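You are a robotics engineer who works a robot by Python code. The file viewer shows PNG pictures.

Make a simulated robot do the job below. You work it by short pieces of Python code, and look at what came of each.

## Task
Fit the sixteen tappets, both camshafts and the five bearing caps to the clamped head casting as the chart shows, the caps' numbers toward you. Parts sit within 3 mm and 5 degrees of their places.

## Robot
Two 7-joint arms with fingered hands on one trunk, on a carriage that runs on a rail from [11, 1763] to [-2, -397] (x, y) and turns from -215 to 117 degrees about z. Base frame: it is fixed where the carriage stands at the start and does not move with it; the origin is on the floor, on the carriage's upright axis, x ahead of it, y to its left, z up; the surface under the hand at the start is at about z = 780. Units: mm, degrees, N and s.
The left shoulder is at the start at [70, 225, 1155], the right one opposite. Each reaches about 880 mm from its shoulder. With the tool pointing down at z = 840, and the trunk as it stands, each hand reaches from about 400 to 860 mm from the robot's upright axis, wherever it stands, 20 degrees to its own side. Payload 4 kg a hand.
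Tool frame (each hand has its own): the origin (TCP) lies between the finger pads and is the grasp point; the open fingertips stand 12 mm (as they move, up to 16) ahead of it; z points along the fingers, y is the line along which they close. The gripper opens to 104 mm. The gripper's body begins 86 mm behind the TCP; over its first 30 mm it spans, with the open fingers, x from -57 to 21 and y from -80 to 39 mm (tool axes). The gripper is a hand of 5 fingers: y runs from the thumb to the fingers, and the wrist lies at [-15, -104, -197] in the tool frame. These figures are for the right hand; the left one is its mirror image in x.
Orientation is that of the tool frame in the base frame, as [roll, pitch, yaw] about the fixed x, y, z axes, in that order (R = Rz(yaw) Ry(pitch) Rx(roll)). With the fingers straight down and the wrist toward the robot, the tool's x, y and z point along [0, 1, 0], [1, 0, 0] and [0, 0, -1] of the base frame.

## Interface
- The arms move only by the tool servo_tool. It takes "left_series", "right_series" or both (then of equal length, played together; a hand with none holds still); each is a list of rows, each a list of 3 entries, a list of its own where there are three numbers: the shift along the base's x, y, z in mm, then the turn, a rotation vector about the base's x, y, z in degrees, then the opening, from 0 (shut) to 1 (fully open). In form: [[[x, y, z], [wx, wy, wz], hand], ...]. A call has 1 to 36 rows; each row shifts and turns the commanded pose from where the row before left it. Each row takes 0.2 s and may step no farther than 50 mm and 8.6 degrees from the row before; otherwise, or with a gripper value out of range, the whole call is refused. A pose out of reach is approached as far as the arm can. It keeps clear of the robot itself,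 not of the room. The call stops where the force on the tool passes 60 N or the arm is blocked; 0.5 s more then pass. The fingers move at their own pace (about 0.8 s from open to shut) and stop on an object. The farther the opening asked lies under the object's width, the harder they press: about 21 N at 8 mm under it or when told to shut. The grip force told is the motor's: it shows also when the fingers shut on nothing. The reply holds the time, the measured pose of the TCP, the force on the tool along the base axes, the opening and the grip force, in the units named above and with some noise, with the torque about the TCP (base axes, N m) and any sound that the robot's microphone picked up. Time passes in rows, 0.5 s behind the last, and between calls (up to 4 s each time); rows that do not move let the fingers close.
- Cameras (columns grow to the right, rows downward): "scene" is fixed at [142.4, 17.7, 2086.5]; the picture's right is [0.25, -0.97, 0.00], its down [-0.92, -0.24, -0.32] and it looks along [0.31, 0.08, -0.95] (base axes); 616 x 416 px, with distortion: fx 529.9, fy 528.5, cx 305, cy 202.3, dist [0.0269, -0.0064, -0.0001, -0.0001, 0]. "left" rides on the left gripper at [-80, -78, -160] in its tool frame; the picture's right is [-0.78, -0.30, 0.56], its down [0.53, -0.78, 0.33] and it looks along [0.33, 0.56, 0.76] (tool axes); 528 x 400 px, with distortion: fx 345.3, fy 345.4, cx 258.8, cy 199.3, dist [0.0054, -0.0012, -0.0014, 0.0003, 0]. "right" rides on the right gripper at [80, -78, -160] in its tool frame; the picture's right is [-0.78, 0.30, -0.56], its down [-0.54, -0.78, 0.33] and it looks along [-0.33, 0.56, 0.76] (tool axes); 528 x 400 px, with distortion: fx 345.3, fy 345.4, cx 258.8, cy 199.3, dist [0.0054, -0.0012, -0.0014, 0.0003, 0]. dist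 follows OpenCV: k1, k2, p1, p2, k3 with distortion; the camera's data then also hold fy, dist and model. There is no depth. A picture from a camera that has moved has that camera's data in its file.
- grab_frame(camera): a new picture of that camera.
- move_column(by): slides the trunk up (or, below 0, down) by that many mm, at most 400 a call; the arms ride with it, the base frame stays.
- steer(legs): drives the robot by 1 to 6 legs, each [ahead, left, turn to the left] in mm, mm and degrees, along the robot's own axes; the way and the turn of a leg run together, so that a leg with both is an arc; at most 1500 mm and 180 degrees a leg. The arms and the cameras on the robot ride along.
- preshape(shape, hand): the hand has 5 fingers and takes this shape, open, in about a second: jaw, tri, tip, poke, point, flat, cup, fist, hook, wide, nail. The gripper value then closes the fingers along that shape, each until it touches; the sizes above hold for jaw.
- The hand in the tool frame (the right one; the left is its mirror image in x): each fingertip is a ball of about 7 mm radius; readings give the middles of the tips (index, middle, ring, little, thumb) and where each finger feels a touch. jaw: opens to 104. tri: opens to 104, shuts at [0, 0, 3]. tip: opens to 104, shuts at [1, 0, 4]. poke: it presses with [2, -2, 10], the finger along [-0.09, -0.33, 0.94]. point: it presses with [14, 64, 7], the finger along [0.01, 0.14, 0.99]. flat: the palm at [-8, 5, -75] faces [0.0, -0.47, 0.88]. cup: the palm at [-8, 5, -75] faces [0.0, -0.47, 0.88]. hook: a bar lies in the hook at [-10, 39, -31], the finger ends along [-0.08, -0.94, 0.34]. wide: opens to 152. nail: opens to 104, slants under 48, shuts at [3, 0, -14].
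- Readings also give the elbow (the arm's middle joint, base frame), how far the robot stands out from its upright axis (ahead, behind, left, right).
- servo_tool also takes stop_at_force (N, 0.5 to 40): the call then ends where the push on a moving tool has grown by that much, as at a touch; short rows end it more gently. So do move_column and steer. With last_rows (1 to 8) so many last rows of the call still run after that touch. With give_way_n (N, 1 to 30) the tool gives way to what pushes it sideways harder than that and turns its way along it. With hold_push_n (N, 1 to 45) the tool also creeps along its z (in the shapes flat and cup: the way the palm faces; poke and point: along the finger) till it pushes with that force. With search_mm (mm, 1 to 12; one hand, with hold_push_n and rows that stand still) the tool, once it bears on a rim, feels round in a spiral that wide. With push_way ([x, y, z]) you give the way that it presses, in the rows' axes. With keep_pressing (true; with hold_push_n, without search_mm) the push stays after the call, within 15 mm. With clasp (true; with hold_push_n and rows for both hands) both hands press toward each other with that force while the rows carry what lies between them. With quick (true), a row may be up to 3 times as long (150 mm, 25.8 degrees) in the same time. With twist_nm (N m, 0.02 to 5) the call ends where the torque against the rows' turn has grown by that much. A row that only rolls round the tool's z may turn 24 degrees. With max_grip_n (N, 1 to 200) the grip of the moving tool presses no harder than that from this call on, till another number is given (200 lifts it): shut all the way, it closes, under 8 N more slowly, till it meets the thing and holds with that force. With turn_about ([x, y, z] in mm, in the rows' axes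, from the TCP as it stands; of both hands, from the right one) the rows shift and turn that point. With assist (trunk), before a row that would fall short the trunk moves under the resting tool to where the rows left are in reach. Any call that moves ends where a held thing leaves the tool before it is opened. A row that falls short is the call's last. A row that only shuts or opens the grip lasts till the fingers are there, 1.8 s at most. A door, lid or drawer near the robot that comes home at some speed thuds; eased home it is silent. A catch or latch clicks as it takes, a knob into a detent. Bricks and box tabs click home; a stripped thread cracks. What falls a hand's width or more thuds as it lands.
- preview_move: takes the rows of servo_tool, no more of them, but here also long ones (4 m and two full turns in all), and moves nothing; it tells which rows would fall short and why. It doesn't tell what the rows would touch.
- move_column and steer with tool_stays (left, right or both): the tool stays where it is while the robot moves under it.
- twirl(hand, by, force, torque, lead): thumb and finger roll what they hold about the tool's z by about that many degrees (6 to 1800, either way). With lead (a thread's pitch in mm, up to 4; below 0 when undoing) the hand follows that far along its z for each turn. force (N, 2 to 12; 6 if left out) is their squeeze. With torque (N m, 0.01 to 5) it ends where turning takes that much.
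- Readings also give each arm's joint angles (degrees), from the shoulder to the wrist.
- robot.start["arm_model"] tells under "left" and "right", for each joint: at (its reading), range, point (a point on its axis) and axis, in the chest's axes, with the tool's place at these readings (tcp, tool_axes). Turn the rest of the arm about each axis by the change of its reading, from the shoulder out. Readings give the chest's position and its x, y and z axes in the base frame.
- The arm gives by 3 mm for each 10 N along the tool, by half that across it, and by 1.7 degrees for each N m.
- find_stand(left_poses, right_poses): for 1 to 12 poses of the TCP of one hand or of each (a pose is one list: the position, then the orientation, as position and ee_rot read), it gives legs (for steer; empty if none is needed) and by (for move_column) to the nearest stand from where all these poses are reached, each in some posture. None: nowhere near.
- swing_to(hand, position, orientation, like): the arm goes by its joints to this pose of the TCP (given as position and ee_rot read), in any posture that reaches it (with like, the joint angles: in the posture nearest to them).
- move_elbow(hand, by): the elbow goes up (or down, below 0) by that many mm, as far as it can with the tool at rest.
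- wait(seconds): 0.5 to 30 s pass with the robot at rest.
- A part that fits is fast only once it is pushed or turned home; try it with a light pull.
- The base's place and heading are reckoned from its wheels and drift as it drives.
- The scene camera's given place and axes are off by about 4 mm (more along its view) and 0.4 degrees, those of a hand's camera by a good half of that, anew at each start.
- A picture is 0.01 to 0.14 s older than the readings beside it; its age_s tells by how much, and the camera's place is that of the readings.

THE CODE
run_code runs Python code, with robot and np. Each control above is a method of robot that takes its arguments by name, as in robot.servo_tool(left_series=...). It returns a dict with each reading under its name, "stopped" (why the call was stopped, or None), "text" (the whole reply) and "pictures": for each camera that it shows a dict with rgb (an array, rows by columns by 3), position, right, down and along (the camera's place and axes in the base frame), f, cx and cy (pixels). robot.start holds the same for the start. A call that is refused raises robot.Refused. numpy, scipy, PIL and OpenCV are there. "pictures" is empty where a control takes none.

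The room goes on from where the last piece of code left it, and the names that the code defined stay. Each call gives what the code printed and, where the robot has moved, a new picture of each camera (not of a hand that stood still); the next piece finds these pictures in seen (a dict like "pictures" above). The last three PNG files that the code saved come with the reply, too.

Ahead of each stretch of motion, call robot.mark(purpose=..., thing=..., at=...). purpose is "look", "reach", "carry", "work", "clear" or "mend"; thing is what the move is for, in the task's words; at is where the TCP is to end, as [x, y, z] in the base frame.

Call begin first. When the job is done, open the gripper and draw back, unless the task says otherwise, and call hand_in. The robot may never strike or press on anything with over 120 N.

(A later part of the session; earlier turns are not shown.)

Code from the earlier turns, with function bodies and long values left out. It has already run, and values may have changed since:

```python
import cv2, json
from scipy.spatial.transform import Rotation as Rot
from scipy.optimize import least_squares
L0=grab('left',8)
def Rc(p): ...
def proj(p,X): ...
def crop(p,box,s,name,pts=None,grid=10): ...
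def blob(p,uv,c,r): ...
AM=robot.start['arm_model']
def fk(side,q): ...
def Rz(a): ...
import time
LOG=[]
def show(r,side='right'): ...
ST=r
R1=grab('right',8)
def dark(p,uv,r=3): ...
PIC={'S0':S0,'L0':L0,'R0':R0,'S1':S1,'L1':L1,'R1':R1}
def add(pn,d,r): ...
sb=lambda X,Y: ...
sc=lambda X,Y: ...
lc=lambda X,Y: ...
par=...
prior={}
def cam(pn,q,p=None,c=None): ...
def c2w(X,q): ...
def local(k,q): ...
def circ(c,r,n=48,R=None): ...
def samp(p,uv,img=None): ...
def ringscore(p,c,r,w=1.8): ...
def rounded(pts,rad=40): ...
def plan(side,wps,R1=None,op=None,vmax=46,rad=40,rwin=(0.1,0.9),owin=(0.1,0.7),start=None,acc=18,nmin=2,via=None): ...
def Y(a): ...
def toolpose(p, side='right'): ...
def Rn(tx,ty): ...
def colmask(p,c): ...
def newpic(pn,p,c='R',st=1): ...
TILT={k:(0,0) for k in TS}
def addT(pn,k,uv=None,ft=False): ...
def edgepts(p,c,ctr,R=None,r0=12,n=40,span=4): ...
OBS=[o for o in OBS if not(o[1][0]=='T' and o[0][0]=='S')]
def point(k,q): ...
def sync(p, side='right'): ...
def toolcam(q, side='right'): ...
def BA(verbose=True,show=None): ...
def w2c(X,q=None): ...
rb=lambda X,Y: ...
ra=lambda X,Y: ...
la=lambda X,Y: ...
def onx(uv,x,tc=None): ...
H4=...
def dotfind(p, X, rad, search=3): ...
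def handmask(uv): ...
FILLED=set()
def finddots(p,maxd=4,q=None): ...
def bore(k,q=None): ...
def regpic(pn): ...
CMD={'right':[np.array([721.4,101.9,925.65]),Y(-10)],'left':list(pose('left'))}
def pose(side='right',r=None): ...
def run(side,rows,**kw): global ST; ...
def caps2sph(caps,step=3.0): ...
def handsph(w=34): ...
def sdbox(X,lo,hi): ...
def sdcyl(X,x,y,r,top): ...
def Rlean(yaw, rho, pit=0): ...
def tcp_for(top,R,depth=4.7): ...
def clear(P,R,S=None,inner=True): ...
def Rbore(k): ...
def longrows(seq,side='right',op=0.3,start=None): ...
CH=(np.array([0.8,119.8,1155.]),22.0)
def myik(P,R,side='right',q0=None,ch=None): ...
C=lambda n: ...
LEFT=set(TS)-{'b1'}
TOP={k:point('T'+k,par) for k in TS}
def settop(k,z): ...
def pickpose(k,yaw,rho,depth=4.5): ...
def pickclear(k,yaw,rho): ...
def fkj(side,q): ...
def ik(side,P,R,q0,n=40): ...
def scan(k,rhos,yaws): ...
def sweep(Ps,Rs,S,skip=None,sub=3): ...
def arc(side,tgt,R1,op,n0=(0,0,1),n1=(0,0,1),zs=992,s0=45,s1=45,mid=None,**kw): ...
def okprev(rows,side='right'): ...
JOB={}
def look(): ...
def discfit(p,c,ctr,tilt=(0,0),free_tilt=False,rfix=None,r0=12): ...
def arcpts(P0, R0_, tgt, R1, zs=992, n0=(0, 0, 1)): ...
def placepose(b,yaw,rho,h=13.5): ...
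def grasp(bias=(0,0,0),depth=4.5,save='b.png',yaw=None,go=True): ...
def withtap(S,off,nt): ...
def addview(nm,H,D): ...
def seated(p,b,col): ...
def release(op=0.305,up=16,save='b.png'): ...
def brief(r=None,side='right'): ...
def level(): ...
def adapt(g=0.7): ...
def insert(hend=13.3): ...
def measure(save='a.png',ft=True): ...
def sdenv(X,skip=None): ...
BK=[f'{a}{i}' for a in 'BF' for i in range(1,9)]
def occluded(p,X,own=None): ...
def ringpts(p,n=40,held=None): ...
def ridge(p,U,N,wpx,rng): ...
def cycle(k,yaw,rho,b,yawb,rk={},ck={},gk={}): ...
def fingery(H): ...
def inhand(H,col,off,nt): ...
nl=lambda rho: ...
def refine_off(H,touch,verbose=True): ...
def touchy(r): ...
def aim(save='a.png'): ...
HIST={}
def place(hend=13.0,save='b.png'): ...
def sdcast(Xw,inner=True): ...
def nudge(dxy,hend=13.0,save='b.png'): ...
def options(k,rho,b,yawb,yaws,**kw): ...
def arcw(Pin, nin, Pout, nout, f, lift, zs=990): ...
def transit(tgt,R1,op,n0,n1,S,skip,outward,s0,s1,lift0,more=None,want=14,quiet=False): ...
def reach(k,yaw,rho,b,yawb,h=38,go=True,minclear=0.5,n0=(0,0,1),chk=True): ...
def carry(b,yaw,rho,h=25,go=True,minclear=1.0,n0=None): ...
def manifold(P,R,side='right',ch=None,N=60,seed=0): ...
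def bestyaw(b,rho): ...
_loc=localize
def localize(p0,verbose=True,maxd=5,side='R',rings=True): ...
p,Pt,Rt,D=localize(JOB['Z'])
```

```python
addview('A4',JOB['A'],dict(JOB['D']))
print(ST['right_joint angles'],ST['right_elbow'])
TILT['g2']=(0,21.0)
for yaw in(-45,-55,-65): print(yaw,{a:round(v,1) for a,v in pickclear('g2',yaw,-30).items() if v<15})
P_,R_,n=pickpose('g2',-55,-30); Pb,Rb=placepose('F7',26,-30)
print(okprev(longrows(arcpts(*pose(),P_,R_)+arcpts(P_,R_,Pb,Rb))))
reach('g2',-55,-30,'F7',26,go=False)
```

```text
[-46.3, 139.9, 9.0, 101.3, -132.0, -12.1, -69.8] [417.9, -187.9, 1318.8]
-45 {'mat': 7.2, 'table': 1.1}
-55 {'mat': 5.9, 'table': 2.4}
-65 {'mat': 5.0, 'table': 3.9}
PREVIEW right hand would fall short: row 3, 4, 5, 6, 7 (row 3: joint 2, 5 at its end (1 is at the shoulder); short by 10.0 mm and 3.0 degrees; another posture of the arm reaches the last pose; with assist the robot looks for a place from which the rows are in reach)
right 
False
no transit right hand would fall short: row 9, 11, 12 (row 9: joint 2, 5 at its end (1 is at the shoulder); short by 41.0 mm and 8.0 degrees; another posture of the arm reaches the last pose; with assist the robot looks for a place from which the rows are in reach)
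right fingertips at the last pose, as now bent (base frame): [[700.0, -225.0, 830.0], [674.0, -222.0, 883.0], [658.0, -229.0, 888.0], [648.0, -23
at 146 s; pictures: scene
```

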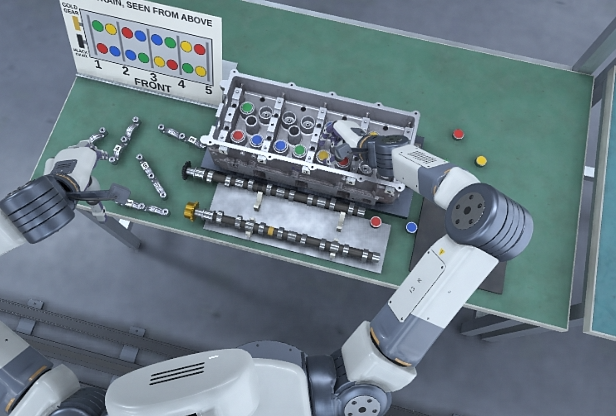

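```python
def selfmotion(q,side='right',sgn=1,n=150,step=3):
    q=np.array(q,float); P,R,_,J=fkj(side,q); rg=np.array(AM[side]['range']); out=[]; v0=None
    for i in range(n):
        p,r,pts,J=fkj(side,q); v=np.linalg.svd(J)[2][-1]
        if v0 is None: v*=sgn*np.sign(v[0])
        elif v@v0<0: v=-v
        v0=v; q=q+v*step
        for it in range(3):
            p,r,pts,J=fkj(side,q); q=q+np.linalg.pinv(J)@np.r_[P-p,cv2.Rodrigues(R@r.T)[0].ravel()*300]
        out.append((q.copy(),Rz(CH[1])@pts[3]+CH[0]))
        if (q<rg[:,0]).any() or (q>rg[:,1]).any(): break
    return out
q=ST['right_joint angles']
for sg in(1,-1):
    o=selfmotion(q,sgn=sg); print(sg)
    for a,e in o[::6]+o[-1:]: print('  ',a.round(0),e.round(0))
```

```text
1
   [ -46.  140.    8.  101. -130.  -13.  -72.] [ 420. -185. 1324.]
   [ -46.  145.    4.  101. -117.  -16.  -82.] [ 420. -164. 1336.]
   [ -45.  148.    2.  101. -110.  -19.  -86.] [ 421. -149. 1343.]
-1
   [ -46.  139.   10.  101. -134.  -12.  -68.] [ 419. -190. 1320.]
   [ -47.  137.   12.  101. -148.  -10.  -57.] [ 419. -202. 1312.]
   [ -48.  135.   15.  101. -161.   -9.  -45.] [ 418. -210. 1304.]
   [ -48.  134.   15.  101. -165.   -9.  -41.] [ 418. -213. 1302.]
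at 146 s; pictures: none, as the robot has not moved
```

```python
def wfk(q,side='right',ch=None):
    ch=ch or CH; p,r,pts,J=fkj(side,q); Z=Rz(ch[1]); return Z@p+ch[0],Z@r,pts@Z.T+ch[0]
P0,R0_=pose(); P_,R_,n=pickpose('g2',-55,-30)
qg,e,mg=myik(P_,R_,q0=[70,70,-90,80,-100,30,-100]); print('pick posture',qg.round(0),e,wfk(qg)[2][3].round(0))
for zs in(1010,1040):
    Pa=np.r_[P0[:2],zs]; qa,e,_=myik(Pa,R0_,q0=q); print('up',qa.round(0),round(e,1),robot.preview_move(right_series=longrows([(Pa,R0_)]))['text'].split('right finger')[0])
    for Pe in(np.array([715,-215,1000.]),np.array([715,-225,950.]),P_+n*90):
        qb,e,_=myik(Pe,R_,q0=qg); path=[wfk(qa+(qb-qa)*t) for t in np.linspace(0,1,11)]
        print(' ',Pe.round(0),qb.round(0),[p[0].round(0).tolist() for p in path[1:-1:2]],sweep([p[0] for p in path],[p[1] for p in path],handsph(36),None))
```

```text
pick posture [  68.   79.  -89.   90. -124.   62.  -71.] 0.005814737107450078 [ 348. -338. 1123.]
up [ -34.  146.    3.  102. -144.  -19.  -51.] 0.0 every row is in reach

  [ 715. -215. 1000.] [  89.   79.  -80.   88. -115.   87.  -88.] [[715.0, 1.0, 1078.0], [759.0, -217.0, 1152.0], [735.0, -354.0, 1106.0], [721.0, -354.0, 1016.0], [720.0, -265.0, 983.0]] {}
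  [ 715. -225.  950.] [  82.   81.  -80.   88. -116.   80.  -87.] [[712.0, 3.0, 1072.0], [757.0, -210.0, 1136.0], [735.0, -349.0, 1088.0], [718.0, -357.0, 993.0], [717.0, -274.0, 944.0]] {}
  [ 720. -207.  884.] [  75.   78.  -83.   87. -119.   72.  -81.] [[710.0, 1.0, 1064.0], [754.0, -209.0, 1111.0], [735.0, -341.0, 1049.0], [719.0, -344.0, 944.0], [719.0, -258.0, 884.0]] {}
up [ -31.  147.    2.  101. -150.  -21.  -42.] 2.2 every row is in reach

  [ 715. -215. 1000.] [  89.   79.  -80.   88. -115.   87.  -88.] [[714.0, 3.0, 1109.0], [759.0, -216.0, 1181.0], [739.0, -359.0, 1129.0], [726.0, -360.0, 1029.0], [722.0, -267.0, 987.0]] {}
  [ 715. -225.  950.] [  82.   81.  -80.   88. -116.   80.  -87.] [[711.0, 4.0, 1103.0], [758.0, -209.0, 1165.0], [740.0, -352.0, 1111.0], [724.0, -362.0, 1006.0], [720.0, -277.0, 948.0]] {}
  [ 720. -207.  884.] [  75.   78.  -83.   87. -119.   72.  -81.] [[709.0, 3.0, 1095.0], [756.0, -208.0, 1139.0], [741.0, -343.0, 1071.0], [726.0, -348.0, 957.0], [722.0, -260.0, 888.0]] {}
at 146 s; pictures: scene
```

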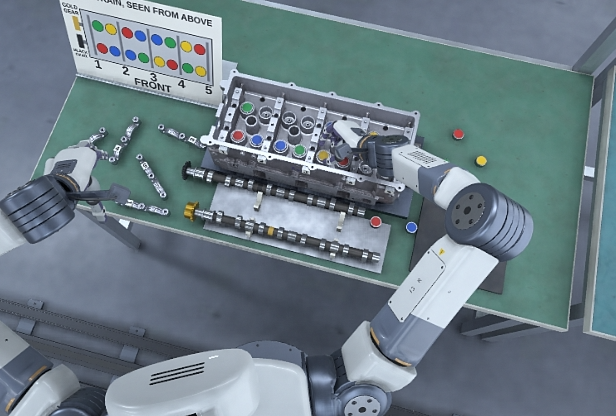

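```python
def eul(R): return Rot.from_matrix(R).as_euler('xyz',degrees=True).round(2).tolist()
def swing(side,P,R,like=None):
    global ST
    r=robot.swing_to(hand=side,position=[float(v) for v in P],orientation=eul(R),**({'like':[float(v) for v in like]} if like is not None else {}))
    ST=r; LOG.append(r['text']); CMD[side]=[np.array(P,float),R]; brief(r,side); print('  q',r[side+'_joint angles'],r[side+'_elbow'])
    if r['stopped']: CMD[side]=list(pose(side,r))
    return r
robot.mark(purpose='reach',thing='green tappet',at=P_.round(1).tolist())
rows,Ps,Rs=plan('right',[np.r_[P0[:2],1010]],op=0.41,owin=(.6,1))
r=run('right',rows); brief()
Pe=np.array([720,-215,1000.]); qb,e,_=myik(Pe,R_,q0=qg)
r=swing('right',Pe,R_,qb)
if not r['stopped']:
    tgt=P_+n*38; rows,Ps,Rs=plan('right',[P_+n*75,tgt],R_)
    Pb,Rb=placepose('F7',26,-30); w=sweep(Ps,Rs,handsph(42),'g2'); print(w)
    if okprev(rows+longrows([(P_,R_)]+arcpts(P_,R_,Pb,Rb),start=(tgt,R_))):
        JOB.clear(); JOB.update(k='g2',yaw=-55,rho=-30,b='F7',yawb=26)
        r=run('right',rows); brief(); print(measure('a.png'))
```

```text
stop None | t 147.6 P [640.8, 101.1, 1008.1] [-179.8, -30.6, 115.3] F [0.3, 0.2, 1.3] w 40.5 g 0.0
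stop None | t 152.3 P [719.9, -214.4, 1002.4] [-168.1, -12.3, 30.7] F [0.2, -0.1, -0.4] w 40.9 g 0.1
  q [83.8, 78.3, -74.2, 87.0, -116.8, 87.5, -89.2] [354.6, -333.1, 1153.3]
{}
stop None | t 153.8 P [700.5, -208.6, 833.8] [-168.0, -12.4, 30.8] F [0.2, 0.2, -0.1] w 40.9 g 0.1
meas g2 c [ 689.2 -205.6  800.5] vs prior [-0.2 -0.2  0. ] r 11.81 tilt [-1.8 20.5] sd 0.05 48 | actual-cmd [-0.3 -0.5 -0.9]
True
at 154 s; pictures: scene, right, a.png
```

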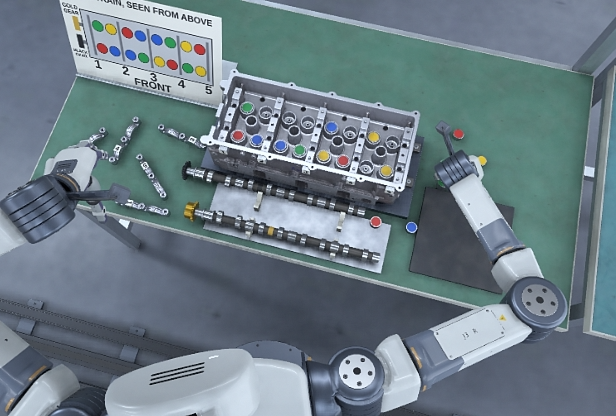

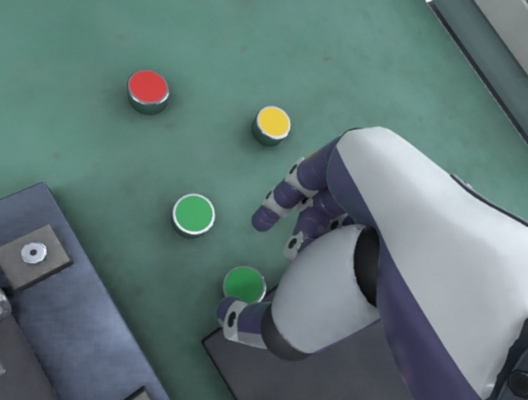

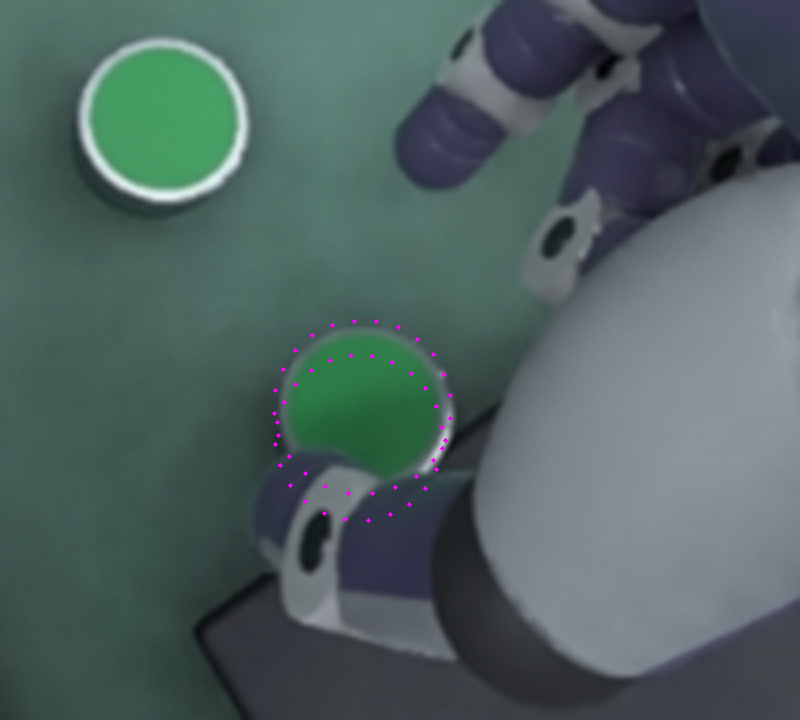

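```python
if grasp(save='c.png'):
    print('tilt in hand',level())
    if level()<3 and carry('F7',26,-30):
        print(ST['right_joint angles']); aim(None); print(place()); HIST['g2']=dict(JOB)
```

```text
stop None | t 156.5 P [687.4, -206.8, 799.8] [-168.0, -12.3, 30.7] F [0.3, 0.5, 0.0] w 22.8 g 9.9
   * right_touch [[-0.1, 13.2, 4.4], None, None, None, [1.2, -15.0, 3.0]]
held True off [ 2.41 -0.87  0.27] r 11.83 tilt [ 1.9 20.6] n 60 moved [0.4 0.1 0.5] tips [0.1, 16.6, 4.1] [-0.2, -20.1, 2.0]
tilt in hand 2.048761058631838
carry F7 15 rows (0.6, 55) clearance {'cast': (3.5, 13)}
stop None | t 159.9 P [640.8, -5.2, 929.2] [-180.0, -30.0, 116.3] F [0.3, 0.3, -0.6] w 22.4 g 10.3
   * right_touch [[-0.3, 12.9, 4.4], None, None, None, [-0.3, -15.5, 2.3]]
[71.2, 80.2, -79.2, 98.8, -72.8, 40.3, -166.5]
loc [-0.08 -1.11  0.63  0.02  0.04  0.08] ['vB6', 'P2', 'P3', 'P4', 'h3', 'B3', 'B4', 'B5', 'F3', 'F4'] ring pts 145 ['B5', 'B6', 'F5', 'F6', 'F8', 't2'] rms 0.71
  depth est [ 0.  -1.5  0.1] -> -0.52
aim F7 err [-0.82 -0.03 25.93] off [ 2.12 -0.61  0.66] r 11.68 tilt [0.5 1.6] n 60 | actual-cmd [-0.8 -0.2  1.4]
  resync [0.8 1.3 3.6]
insert: stopped in row 4 (right  [643.0, -4.7, 921.1] [-0.1, 0.8, -0.5] 22.4
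  in: top vs bore [ 0.37  0.1  16.39] tilt [1.5 3.1] r 11.72 dots 19
not released
False
at 161 s; pictures: scene, right, c.png, b.png
```

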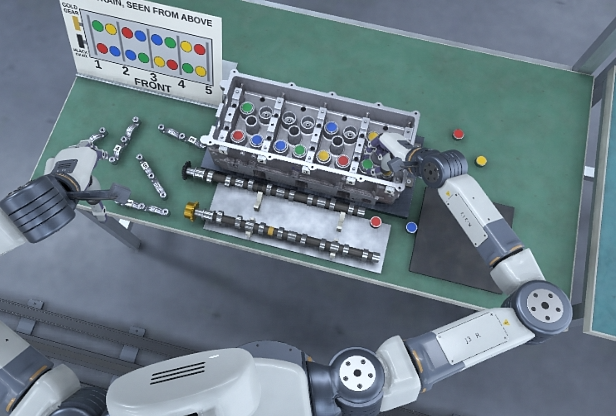

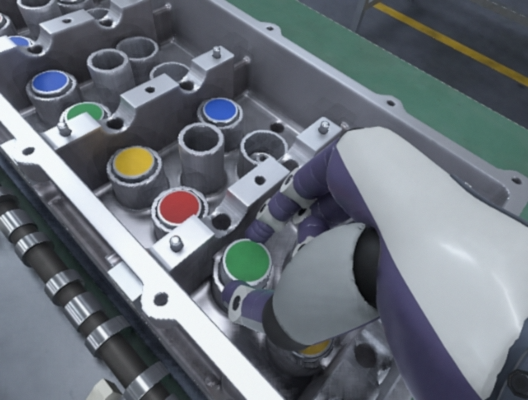

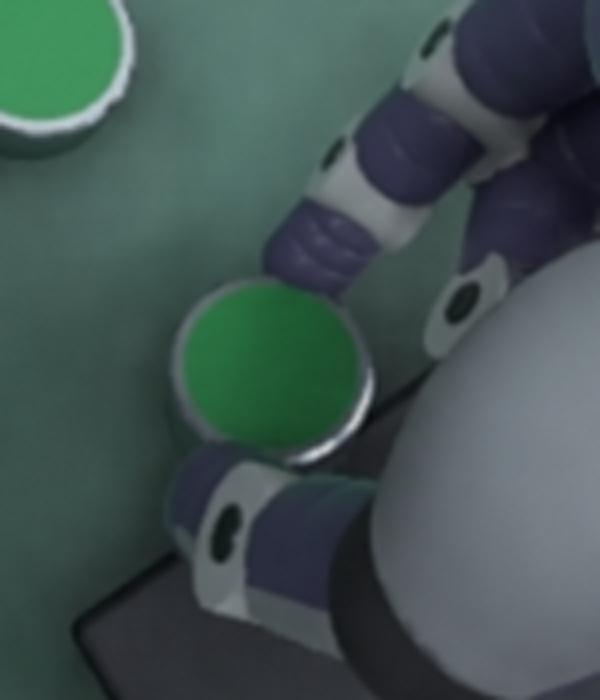

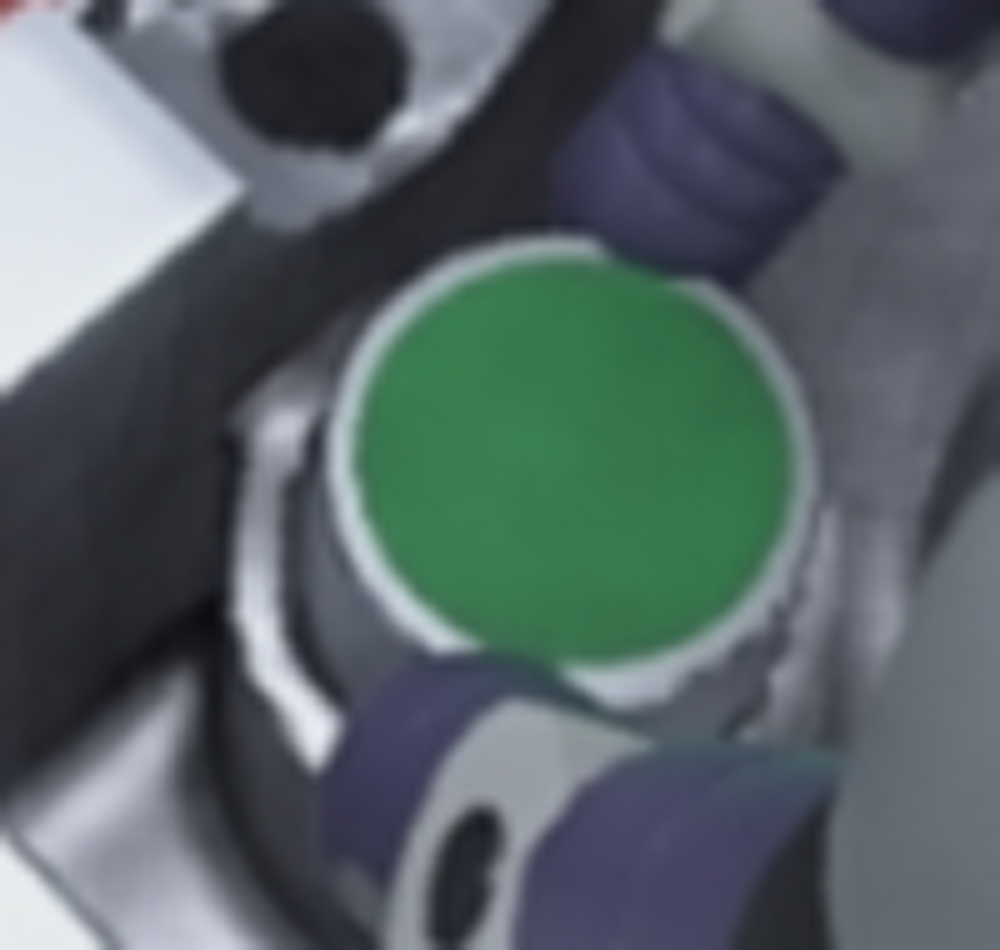

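```python
print(ST['right_touch'],ST['right_fingertips'],ST['right_ft_torque'],ST['right_joint angles'])
H=JOB['I']; p,Pt,Rt,D=localize(H)
S=handsph(28); X=Pt+S[:,:3]@Rt.T
for k,v in sdcast(X).items():
    i=np.argmin(v-S[:,3]); print(k,round((v-S[:,3])[i],1),S[i].round(0))
c,rr,tl,s_,n_=discfit(p,'g',Pt+Rt@JOB['off'],JOB['atl'],free_tilt=True); B=bore('F7'); bot=c-Rn(*tl)[:,2]*16.5; print(c-B,bot-B)
crop(H,(190,215,290,310),11,'a.png',proj(p,np.r_[circ(B,15.3,36),circ(bot,14,18,Rn(*tl))]),grid=0)
```

```text
[[0.1, 13.5, 3.8], None, None, None, [1.5, -15.5, 2.8]] [[0.7, 17.3, 3.5], [-7.8, -3.1, -58.5], [-24.9, -5.5, -66.6], [-36.9, -5.1, -71.0], [-0.2, -20.1, 2.0]] [-0.02, -0.01, 0.0] [70.2, 79.9, -79.4, 98.4, -72.8, 39.2, -167.1]
loc [-0.57 -0.57 -0.29 -0.02  0.17 -0.04] ['vB6', 'P2', 'P3', 'P4', 'h3', 'B3', 'B4', 'B5', 'F3', 'F4'] ring pts 136 ['B5', 'B6', 'F5', 'F6', 'F8', 't2'] rms 0.72
front 4.3 [  0. -33. -24.  10.]
back 78.4 [-44.  20. -85.  10.]
right 20.7 [-38.  -6. -60.   7.]
left 346.4 [ 0. 32. -6.  8.]
outer 16.5 [  0. -32. -18.  10.]
ped 3.0 [ 0. 32. -6.  8.]
tube 10.3 [-27.  22. -42.   9.]
[ 0.36862965  0.10453454 16.38531926] [-0.52534643  0.53457586 -0.08483166]
at 161 s; pictures: a.png
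```

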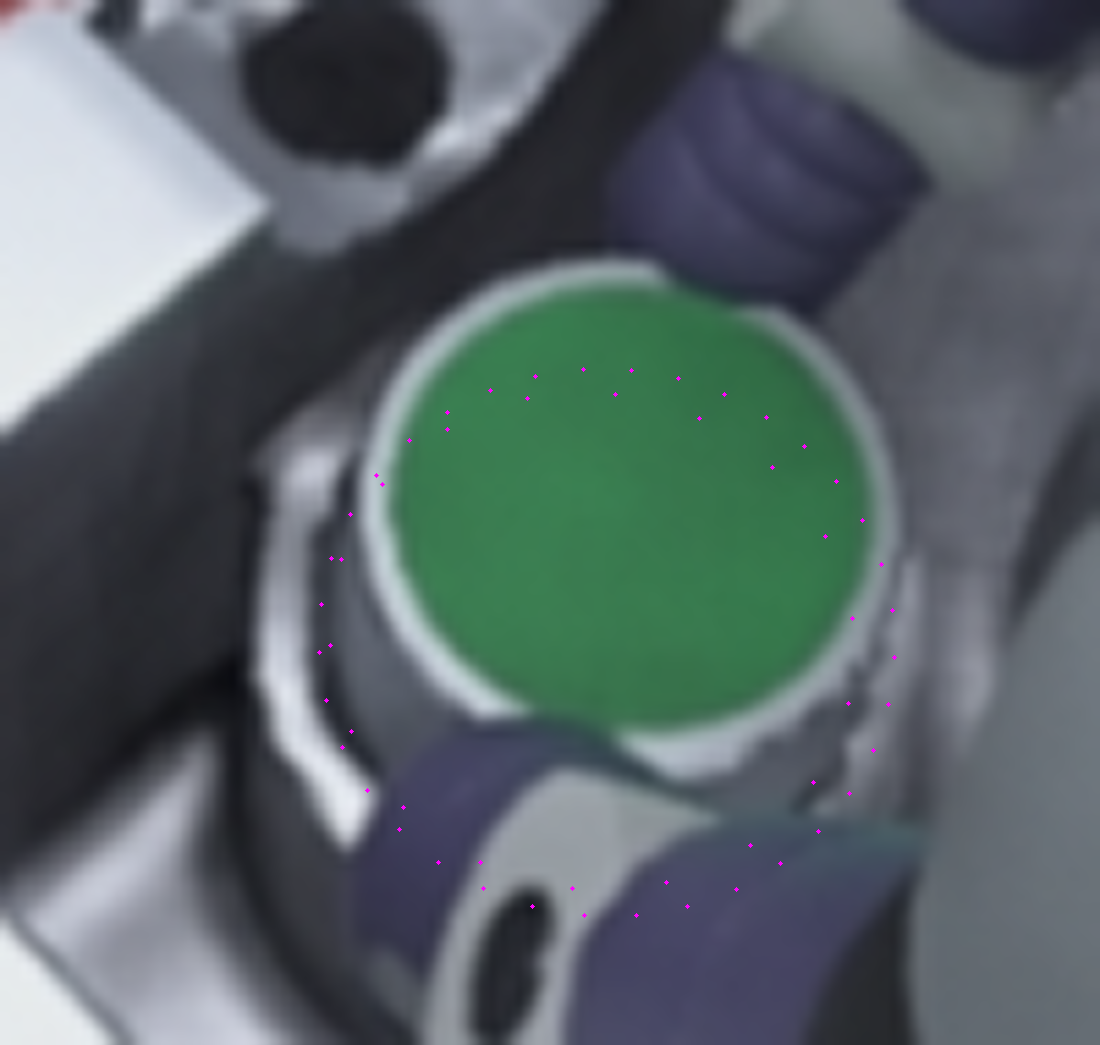

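```python
JOB['atl']=np.array([0.8,2.0]); print(nudge((0.7,0.65),hend=12.8)); HIST['g2']=dict(JOB)
```

```text
resync [0.1 0.1 2.7]
nudge: stopped in row 5 (right  [0.0, 0.4, 0.1]
  in: top vs bore [ 0.6   0.75 16.55] tilt [0.9 2.7]
False
at 163 s; pictures: scene, b.png
```

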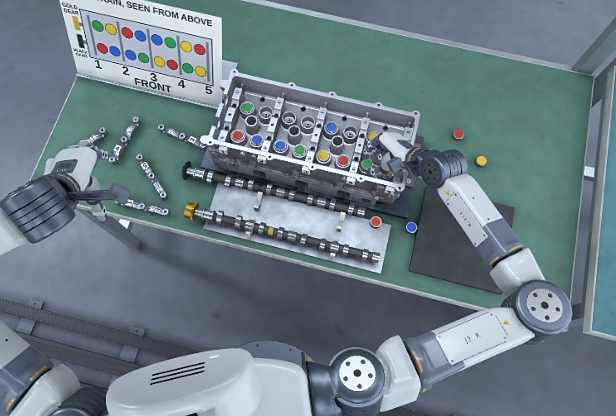

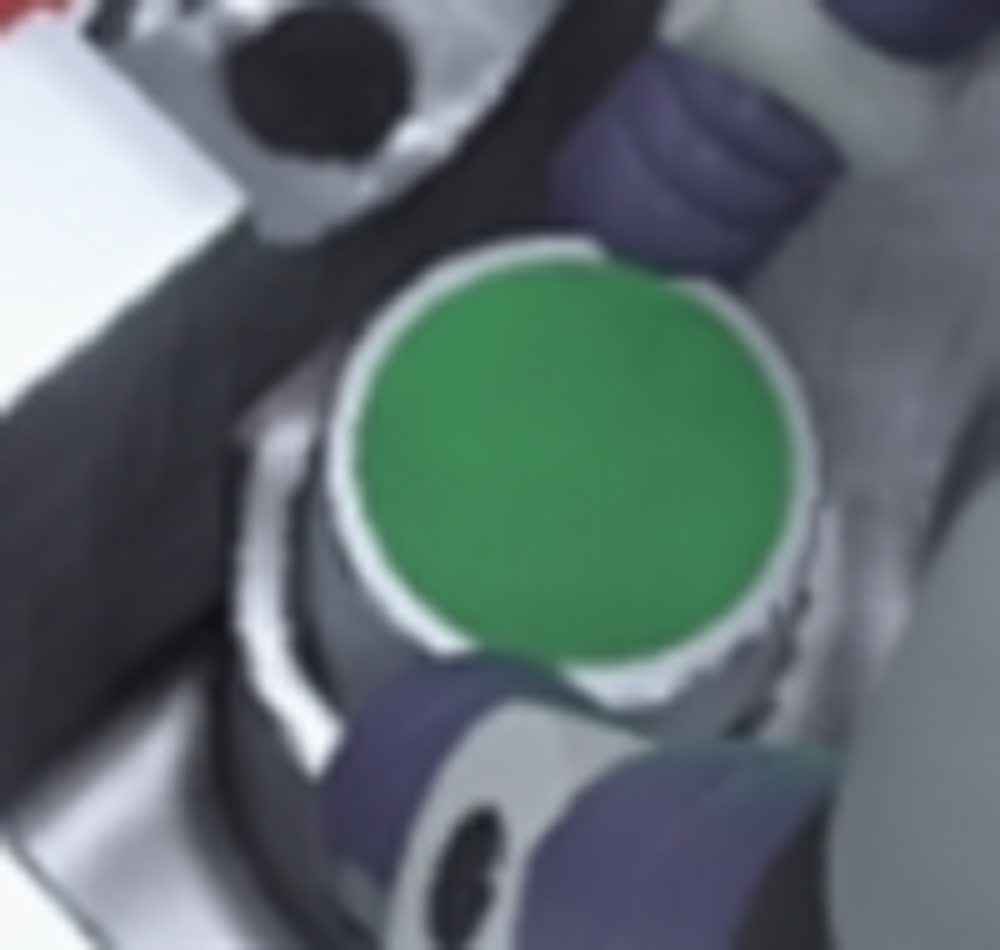

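```python
def rimcentres(H,filled,p=None):
    old=set(FILLED); FILLED.clear(); FILLED.update(filled)
    try:
        if p is None: p,Pt,Rt,D=localize(H,False)
        X=[];out={}
        for k in BK:
            c=bore(k)
            if (c-p['position'])@Rc(p)[2]<60: continue
            x=circ(c,16.5,60); U=proj(p,x); ok=(U[:,0]>8)&(U[:,0]<520)&(U[:,1]>8)&(U[:,1]<392)
            if H is not L0: ok&=np.array([not handmask(u) for u in U])
            if ok.sum()<25: continue
            x,U=x[ok],U[ok]; ok=~occluded(p,x+[0,0,.3]); x,U=x[ok],U[ok]
            if len(x)<25: continue
            Tn=np.cross([0,0,1],(x-c)/16.5); t=proj(p,x+Tn*.2)-U; t/=np.linalg.norm(t,axis=1)[:,None]; N=np.c_[-t[:,1],t[:,0]]
            wpx=np.abs(((proj(p,x+np.cross(Tn,[0,0,1])*1.35)-U)*N).sum(1)); s,ok=ridge(p,U,N,wpx,2.6)
            if ok.sum()<22: continue
            UR=U+s[:,None]*N; sol=least_squares(lambda d:((proj(p,x[ok]+[d[0],d[1],0])-UR[ok])*N[ok]).sum(1),[0,0],loss='soft_l1',f_scale=.4)
            out[k]=(sol.x,int(ok.sum()),proj(p,c+[sol.x[0],sol.x[1],0])[0])
        return out
    finally: FILLED.clear(); FILLED.update(old)
F_=['B5','F3','F1','F2','F4','F6','F8','B7','B1','F5']
RC={}
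for nm,H,fl,p in[('R1',R1,[],cam('R1',par)),('L0',L0,[],cam('L0',par)),('A1',PIC['A1'],F_[:1],None),('H4',H4,[],None),('y2A',HIST['y2']['A'],F_[:6],None),('r2A',HIST['r2']['A'],F_[:5],None),('y3A',HIST['y3']['A'],F_[:7],None),('y4A',HIST['y4']['A'],F_[:9],None),('g2A',JOB['A'],F_,None)]:
    RC[nm]=rimcentres(H,fl,p); print(nm,{k:(v[0].round(1).tolist(),v[1]) for k,v in RC[nm].items()})
```

```text
R1 {'B1': ([0.4, 0.5], 59), 'B2': ([0.6, 0.8], 48), 'B3': ([0.4, 0.2], 60), 'B4': ([0.5, 0.4], 59), 'B5': ([0.4, -0.4], 59), 'B6': ([0.4, -0.6], 60), 'F3': ([0.4, 0.5], 59), 'F4': ([0.7, 0.7], 55), 'F5': ([0.5, -0.3], 54), 'F6': ([0.2, -0.7], 60), 'F7': ([0.3, 0.3], 50)}
L0 {'B1': ([0.7, 0.1], 53), 'B2': ([1.2, 0.6], 50), 'B3': ([0.7, -0.2], 59), 'B4': ([1.2, 0.4], 54), 'B5': ([1.1, -0.7], 57), 'B6': ([1.0, -0.7], 55), 'B7': ([0.9, 0.3], 50), 'B8': ([0.8, 0.4], 58), 'F1': ([0.9, 0.9], 51), 'F2': ([1.0, 0.8], 37), 'F3': ([1.0, 0.1], 52), 'F4': ([0.8, 0.3], 46), 'F5': ([0.9, -0.5], 51), 'F6': ([0.7, -0.7], 53), 'F7': ([0.6, 0.7], 51), 'F8': ([0.4, 0.3], 52)}
A1 {'B1': ([0.2, 0.3], 53), 'B2': ([0.5, 0.5], 48), 'F1': ([0.1, 0.7], 60), 'F2': ([0.2, 0.6], 47)}
H4 {'B3': ([0.2, 0.1], 40), 'B4': ([0.1, -0.1], 58), 'B5': ([0.2, -0.1], 24), 'F4': ([0.2, 0.2], 25)}
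y2A {'B6': ([0.2, -0.3], 37), 'B7': ([0.4, -0.1], 30), 'B8': ([0.4, 0.0], 50), 'F7': ([-0.4, -0.5], 31), 'F8': ([-0.4, 0.2], 32)}
r2A {'B4': ([0.3, -0.2], 38), 'B6': ([0.2, -0.6], 50), 'F5': ([0.5, -0.5], 26), 'F6': ([-0.0, 0.1], 25)}
y3A {'B5': ([0.1, 0.1], 33), 'B6': ([0.1, -0.1], 58)}
y4A {'B1': ([0.2, 0.7], 28), 'B2': ([0.5, 1.0], 29), 'B3': ([0.2, 0.3], 55), 'B4': ([0.5, 0.6], 47), 'F1': ([0.1, 1.1], 36), 'F3': ([0.3, 0.5], 41), 'F4': ([0.4, 0.7], 30)}
g2A {'B3': ([0.4, 1.0], 50), 'B4': ([0.8, 1.3], 29), 'B5': ([0.6, 0.4], 30), 'B6': ([0.7, 0.2], 47), 'F3': ([0.2, 1.6], 38), 'F5': ([0.1, 0.5], 41), 'F6': ([0.1, 0.3], 30)}
at 163 s; pictures: none, as the robot has not moved
```

```python
for i in range(4): par[f'cy{i}']=0; prior[f'cy{i}']=1.0; par[f'hy{i}']=0; prior[f'hy{i}']=1.0
for i in(2,4): par[f'P{i}dy']=0; prior[f'P{i}dy']=1.0
par['zb']=-25
def local(k,q):
    if k[0]=='P': return [0,(3-int(k[1]))*q['p']+q.get(k+'dy',0),0]
    if k[0] in 'vr':
        i=int(k[2])-1; return [q['a']*(1 if k[1]=='B' else -1),(1.5-i//2)*q['p']+q['b']*(1-2*(i%2))+q[f'cy{i//2}'],q['zv'] if k[0]=='v' else q['zb']]
    if k[0]=='h': return [q['xh'],(2.5-int(k[1]))*q['p']+q[f'hy{int(k[1])-1}'],q['zh']]
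    if k[0] in 'BF': return [q[k+'x'],q[k+'y'],q['zr']]
def bore(k,q=None): return point('r'+k,q or par)
addview('A5',JOB['A'],dict(JOB['D'])); addview('A6',HIST['y3']['A'],{k:v for k,v in HIST['y3']['D'].items() if k!='P4'}); addview('A7',HIST['y2']['A'],{'vB6':HIST['y2']['D']['vB6']}); addview('A8',HIST['r2']['A'],{'vB4':HIST['r2']['D']['vB4']})
for nm,pn in dict(R1='R1',L0='L0',A1='A1',H4='H4',y2A='A7',r2A='A8',y3A='A6',y4A='A4',g2A='A5').items():
    for k,v in RC[nm].items():
        if v[1]>=36: OBS.append((pn,'r'+k,v[2]))
t0=time.time(); sd=BA(); print(time.time()-t0)
print({k:round(float(par[k]),2) for k in par if k[:2] in('cy','hy') or k[0]=='P' or k in('zb','zr','capl')})
TC=toolcam(par)
H=JOB['I']; p,Pt,Rt,D=localize(H)
c,rr,tl,s_,n_=discfit(p,'g',Pt+Rt@JOB['off'],JOB['atl'],free_tilt=True); B=bore('F7'); bot=c-Rn(*tl)[:,2]*16.5; print(c-B,bot-B,tl,rr)
crop(H,(190,215,290,310),11,'a.png',proj(p,np.r_[circ(B,15.3,36),circ(bot,14,18,Rn(*tl))]),grid=0)
```

```text
A1 rms 0.12 [-0.5, -0.39, 0.78, -0.03, -0.01, 0.05] []
A2 rms 0.08 [-0.05, 0.44, -0.27, -0.02, -0.03, -0.03] []
A3 rms 0.18 [-0.43, 0.15, -0.3, 0.02, -0.03, -0.0] []
A4 rms 0.14 [1.15, -0.49, -0.74, 0.03, 0.04, -0.0] []
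A5 rms 0.11 [0.54, 0.51, -0.02, 0.02, 0.02, -0.05] []
A6 rms 0.19 [-0.34, -0.88, 0.08, 0.01, -0.01, 0.0] []
A7 rms 0.12 [0.24, 0.31, -0.04, -0.03, -0.01, 0.02] []
A8 rms 0.12 [0.51, 0.33, -0.3, -0.0, 0.03, -0.01] []
H1 rms 0.04 [0.61, -0.67, 0.25, 0.02, 0.01, -0.0] []
H2 rms 0.03 [-0.43, -0.17, 0.07, -0.01, -0.01, 0.01] []
H4 rms 0.16 [-0.32, 0.46, 0.48, -0.03, 0.01, 0.0] []
H5 rms 0.09 [-0.49, -0.87, -0.2, 0.02, 0.02, 0.06] []
H7 rms 0.07 [0.73, -0.17, 0.7, 0.01, 0.01, 0.02] []
H8 rms 0.04 [-0.8, 0.54, -0.39, -0.0, -0.02, -0.01] []
L0 rms 0.1 [0.07, -0.47, -0.33, 0.06, -0.01, 0.01] []
L1 rms 0.09 [-0.01, 0.74, 0.06, -0.05, 0.01, -0.02] []
R0 rms 0.05 [-0.48, -0.02, -0.07, 0.02, -0.03, -0.02] []
R1 rms 0.12 [-0.1, 1.24, 0.1, -0.03, -0.02, -0.02] []
S0 rms 0.09 [0.0, 0.0, 0.0, 0.0, 0.0, 0.0] []
S1 rms 0.09 [0.0, 0.0, 0.0, 0.0, 0.0, 0.0] []
S2 rms 0.05 [0.0, 0.0, 0.0, 0.0, 0.0, 0.0] []
tips [[-0.6, 0.9], [1.3, -1.0]]
cx=680.20±0.53; cy=131.82±0.46; cz=930.20±0.65; cyaw=-0.33±0.07; p=107.18±0.37; a=39.57±0.07; b=23.98±0.05; zv=-37.14±0.15; capz=802.12±1.06; tz=797.23±0.97; S0_=-1.25±2.14; S1_=0.29±2.51; S2_=2.61±1.53; S3_=-0.27±0.11; S4_=0.04±0.09; S5_=0.45±0.06; R0_=0.50±0.49; R1_=1.11±0.55; R2_=2.57±0.55; R3_=-0.17±0.05; R4_=-0.04±0.06; R5_=0.11±0.06; Tg2dz=3.68±0.62; Tr2dz=7.98±0.84; Tr3dz=4.01±0.62; Tb1dz=7.61±0.82; Tb4dz=6.74±2.84; Ty2dz=7.86±3.09; Tr4dz=7.73±0.98; Tb2dz=0.09±0.66
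22.421017169952393
{'cy': 131.82, 'cyaw': -0.33, 'zr': 11.89, 'capl': 63.05, 'P1dy': 0.6, 'P5dy': 3.19, 'cy0': 0.78, 'hy0': 1.02, 'cy1': 0.57, 'hy1': 0.53, 'cy2': 0.05, 'hy2': 0.2, 'cy3': 1.61, 'hy3': 1.33, 'P2dy': 0.75, 'P4dy': 0.02, 'zb': -24.07}
loc [-0.28 -0.14 -0.53 -0.01 -0.03 -0.04] ['vB6', 'P2', 'P3', 'P4', 'h3', 'B3', 'B4', 'B5', 'F3', 'F4'] ring pts 140 ['B5', 'B6', 'F5', 'F6', 'F8', 't2'] rms 0.46
[ 0.9799517  -0.07808659 14.83605938] [ 0.24531774  0.22276432 -1.64483264] [1.04509967 2.55198066] 11.734840563508529
at 163 s; pictures: a.png
```

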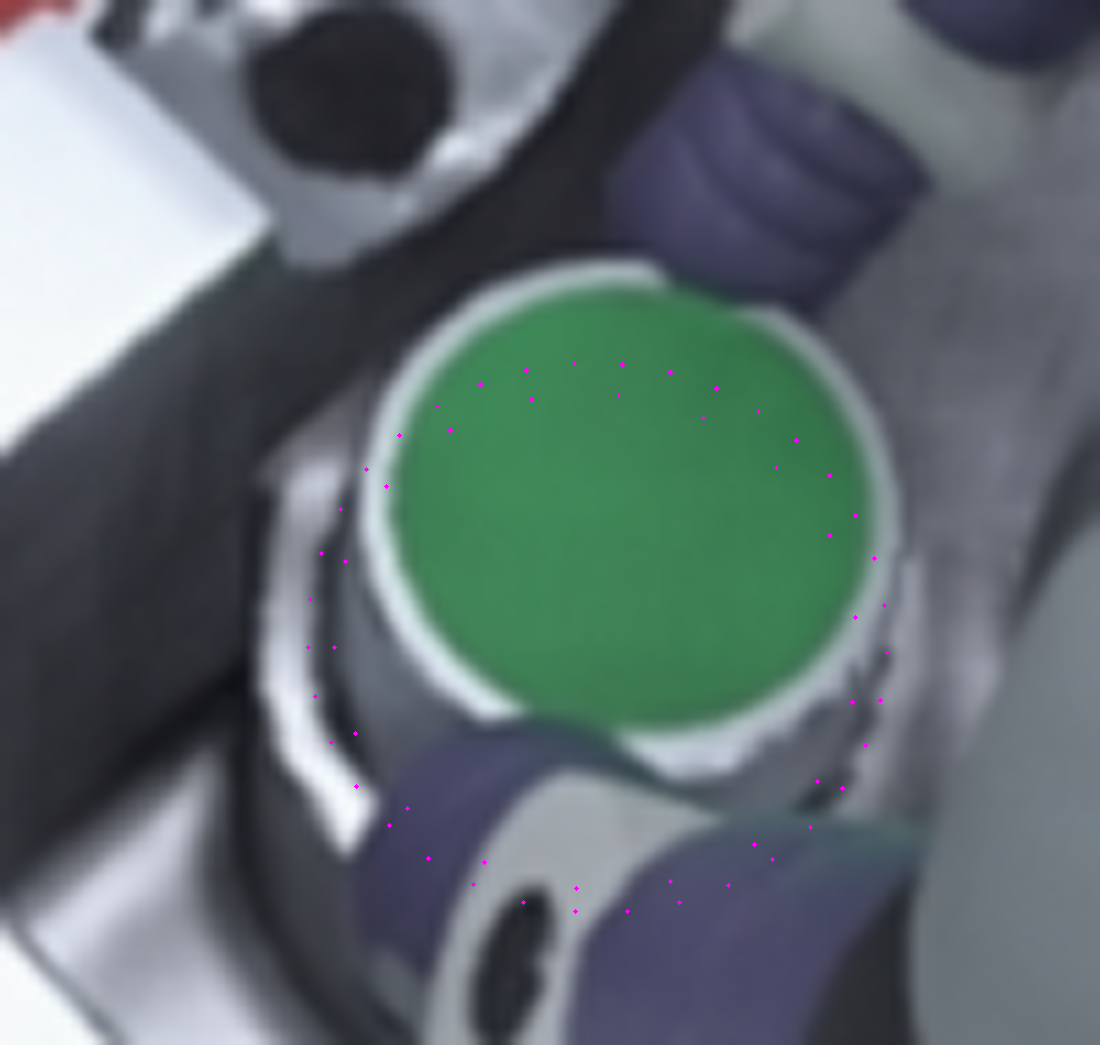

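```python
robot.mark(purpose='carry',thing='green tappet',at=(CMD['right'][0]+[0,0,-2]).round(1).tolist())
r=run('right',[[[0,0,-1.0],[0,0,0],0],[[0,0,-1.0],[0,0,0],0]]+[[[0,0,0],[0,0,0],0]]*3); show(r)
H=look(); p,Pt,Rt,D=localize(H)
c,rr,tl,s_,n_=discfit(p,'g',Pt+Rt@JOB['off'],JOB['atl'],free_tilt=True); B=bore('F7'); bot=c-Rn(*tl)[:,2]*16.5; print(c-B,bot-B,tl,rr)
crop(H,(190,215,290,310),11,'a.png',proj(p,np.r_[circ(B,15.3,36),circ(bot,14,18,Rn(*tl))]),grid=0)
```

```text
stopped None
time 163.7
right_position [642.8, -4.4, 917.9]
right_ee_rot [-180.0, -30.0, 116.3]
right_contact_force [-1.1, 0.9, 0.5]
right_ft_torque [0.03, 0.0, 0.02]
right_grip_width 22.4
right_grasp_force 10.0
right_fingertips [[0.7, 17.3, 3.5], [-7.8, -3.1, -58.5], [-24.9, -5.5, -66.6], [-36.9, -5.1, -71.0], [-0.2, -20.1, 2.0]]
right_joint angles [69.9, 79.7, -79.3, 98.3, -72.9, 39.1, -167.1]
* left_mean force [0.15, -0.31, 0.07]
* right_mean force [-1.04, -0.12, -0.05]
* right_touch [[0.6, 12.7, 3.9], None, None, None, [0.8, -14.6, 2.8]]
* right joints allow a turn about the tool's z of [190.0, 0.0]
loc [ 0.47 -0.27 -0.43  0.01 -0.04 -0.14] ['vB6', 'P2', 'P3', 'P4', 'h3', 'B3', 'B4', 'B5', 'F3', 'F4'] ring pts 140 ['B5', 'B6', 'F5', 'F6', 'F8', 't2'] rms 0.45
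[ 0.91866345  0.02414157 13.36907046] [ 0.31089159  0.25267005 -3.11814847] [0.79376362 2.11101554] 11.708672460026127
at 164 s; pictures: scene, a.png
```

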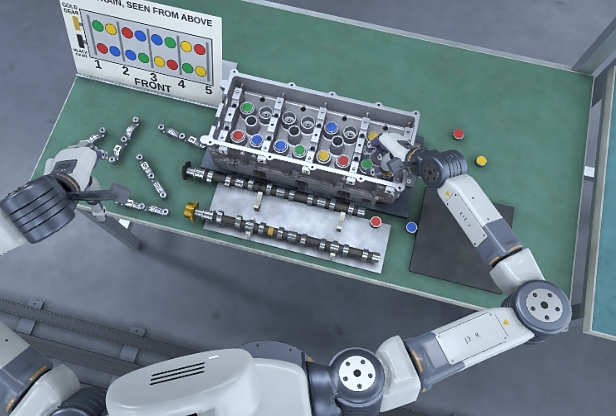

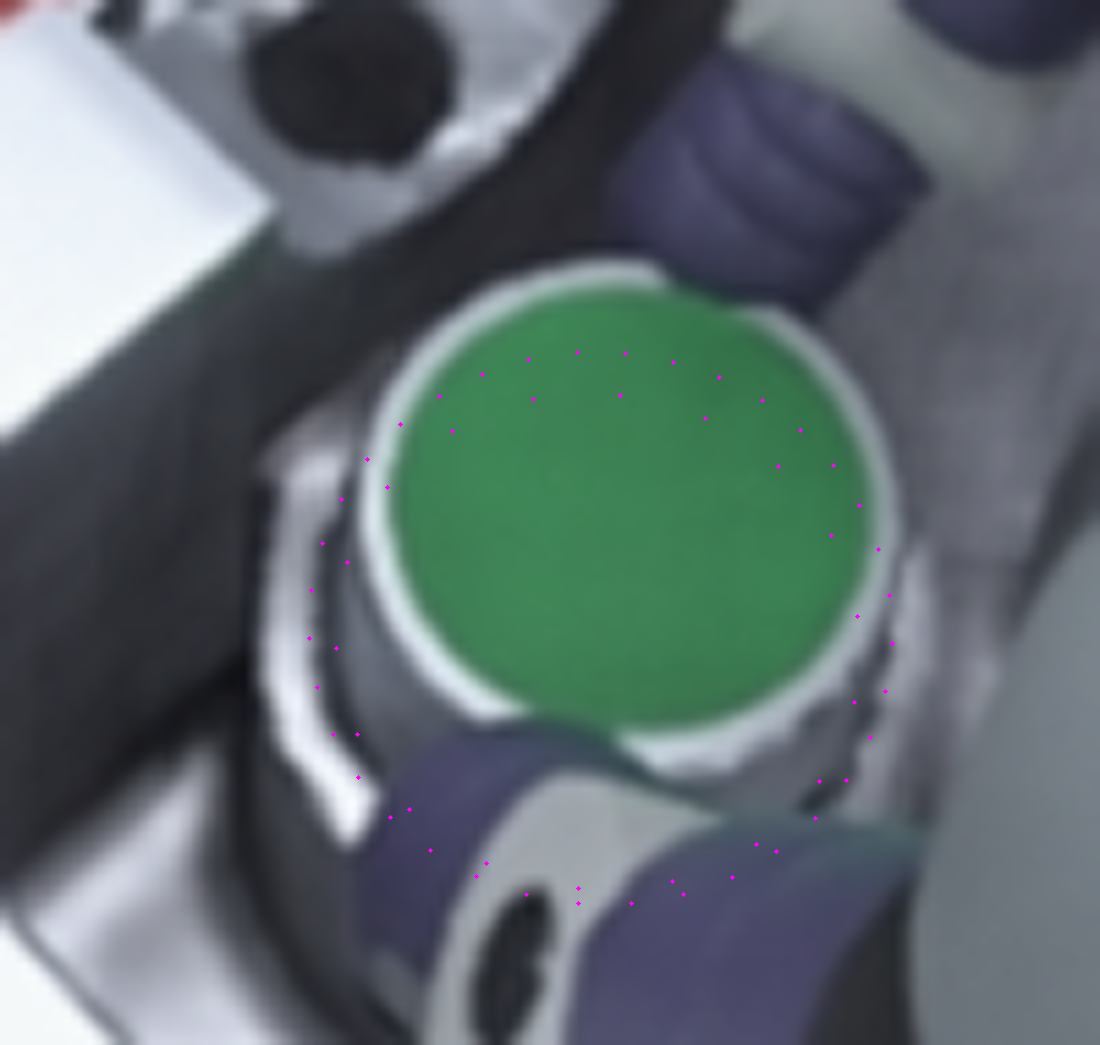

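```python
def seated(p,b,col):
    B=bore(b); c,rr,tl,s_,n_=discfit(p,col,B+[0,0,3.5],free_tilt=True)
    print('  seated?',b,'top vs bore',(c-B).round(2),'tilt',tl.round(1),'r',round(rr,2),'n',n_); return c-B,tl,rr,n_
def place(hend=12.6,save='b.png'):
    if np.hypot(*JOB['e'][:2])>4.5 or np.hypot(*JOB['atl'])>5 or len(JOB['D'])<3 or JOB['an']<35: print('check first'); return False
    adapt(); e,tl=insert(hend); dt=np.hypot(*(tl-JOB['atl'])); off_=np.hypot(*e[:2])
    if (off_<2.4 and e[2]<13.8 and dt<3) or (off_<1.0 and e[2]<14.9 and dt<2.2): return release(save=save)
    print('not released'); crop(JOB['I'],(190,215,290,310),10,save,grid=0); return False
for k in LEFT: TOP[k]=point('T'+k,par)
print({k:TOP[k].round(1).tolist() for k in LEFT})
if release(save='a.png'):
    HIST['g2']=dict(JOB)
    for rho in(-6,-10): print(rho,bestyaw('B6',rho),[(y,round(min(v for a,v in pickclear('g1',y,rho).items() if a!='table'),1)) for y in(-10,-20,-30)])
    print(cycle('g1',-15,-8,'B6',2)); HIST['g1']=dict(JOB)
```

```text
{'g1': [744.9, -202.8, 797.2], 'y1': [776.2, -292.6, 797.2], 'r1': [837.9, -222.3, 797.2], 'b2': [552.9, -150.2, 797.3], 'r4': [542.8, -59.3, 805.0]}
stop None | t 165.4 P [641.9, -5.6, 935.6] [-180.0, -30.0, 116.3] F [-0.3, 1.2, -0.4] w 31.5 g 0.1
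  seated? F7 top vs bore [0.15 0.2  3.5 ] tilt [ 1.  -3.3] r 11.46 n 45
-6 (4.2, 10, 'back') [(-10, 17.4), (-20, 10.9), (-30, 7.5)]
-10 (4.1, -2, 'back') [(-10, 29.1), (-20, 21.0), (-30, 15.7)]
reach g1 10 rows (0.45, 55) clearance {'cast': (14.0, 0)}
stop None | t 167.7 P [747.3, -204.5, 833.9] [179.8, -7.9, 75.4] F [-0.2, -0.6, -0.3] w 41.6 g 0.1
  q [70.6, 78.0, -88.0, 82.1, -119.3, 42.4, -120.8] elbow [352.1, -336.6, 1126.7]
meas g1 c [ 745.6 -203.1  797.3] vs prior [ 0.7 -0.3  0.1] r 11.89 tilt [ 0.5 -0.6] sd 0.04 60 | actual-cmd [ 1.4 -0.6  0.6]
stop None | t 170.4 P [745.1, -202.4, 796.2] [179.8, -7.9, 75.5] F [-0.6, 1.2, 0.1] w 22.0 g 9.7
   * right_touch [[-0.3, 11.5, 4.4], None, None, None, [-0.3, -16.0, 2.9]]
held True off [ 0.64 -2.22 -0.7 ] r 11.92 tilt [ 0.5 -0.5] n 60 moved [-1.8  1.5  0.1] tips [0.2, 15.7, 4.2] [0.3, -21.9, 3.0]
carry B6 12 rows (0.75, 55) clearance {'cast': (7.4, 10)}
stop None | t 173.4 P [721.2, 55.2, 930.4] [-179.8, -7.8, 92.0] F [-0.3, -0.3, -0.3] w 21.9 g 9.7
   * right_touch [[0.2, 11.3, 4.0], None, None, None, [-0.1, -15.6, 2.9]]
loc [ 0.12 -0.75  0.25 -0.04  0.01  0.05] ['vB4', 'vB8', 'P3', 'P4', 'h2', 'h3', 'B3'] ring pts 183 ['B3', 'B4', 'B5', 'B6', 'B8', 'F5', 'F6', 't2', 't3'] rms 0.48
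  depth est [ 0.  -0.7 -0.9] -> -0.42
aim B6 err [ 0.31  0.88 24.8 ] off [ 0.58 -2.02 -0.34] r 11.95 tilt [ 0.3 -0.3] n 60 | actual-cmd [0.1 0.8 0.2]
insert: free [721.0, 53.1, 916.9] [0.8, 0.3, -0.6] 22.0
  in: top vs bore [-0.29 -0.21 13.13] tilt [ 0.6 -0.1] r 11.87 dots 17
stop None | t 176.1 P [720.0, 52.0, 934.9] [-179.9, -7.8, 92.0] F [-0.2, 0.9, 0.4] w 31.7 g 0.1
  seated? B6 top vs bore [-0.07  0.16  3.5 ] tilt [1.5 0.7] r 11.98 n 48
True
at 176 s; pictures: scene, right, a.png, c.png, b.png
```

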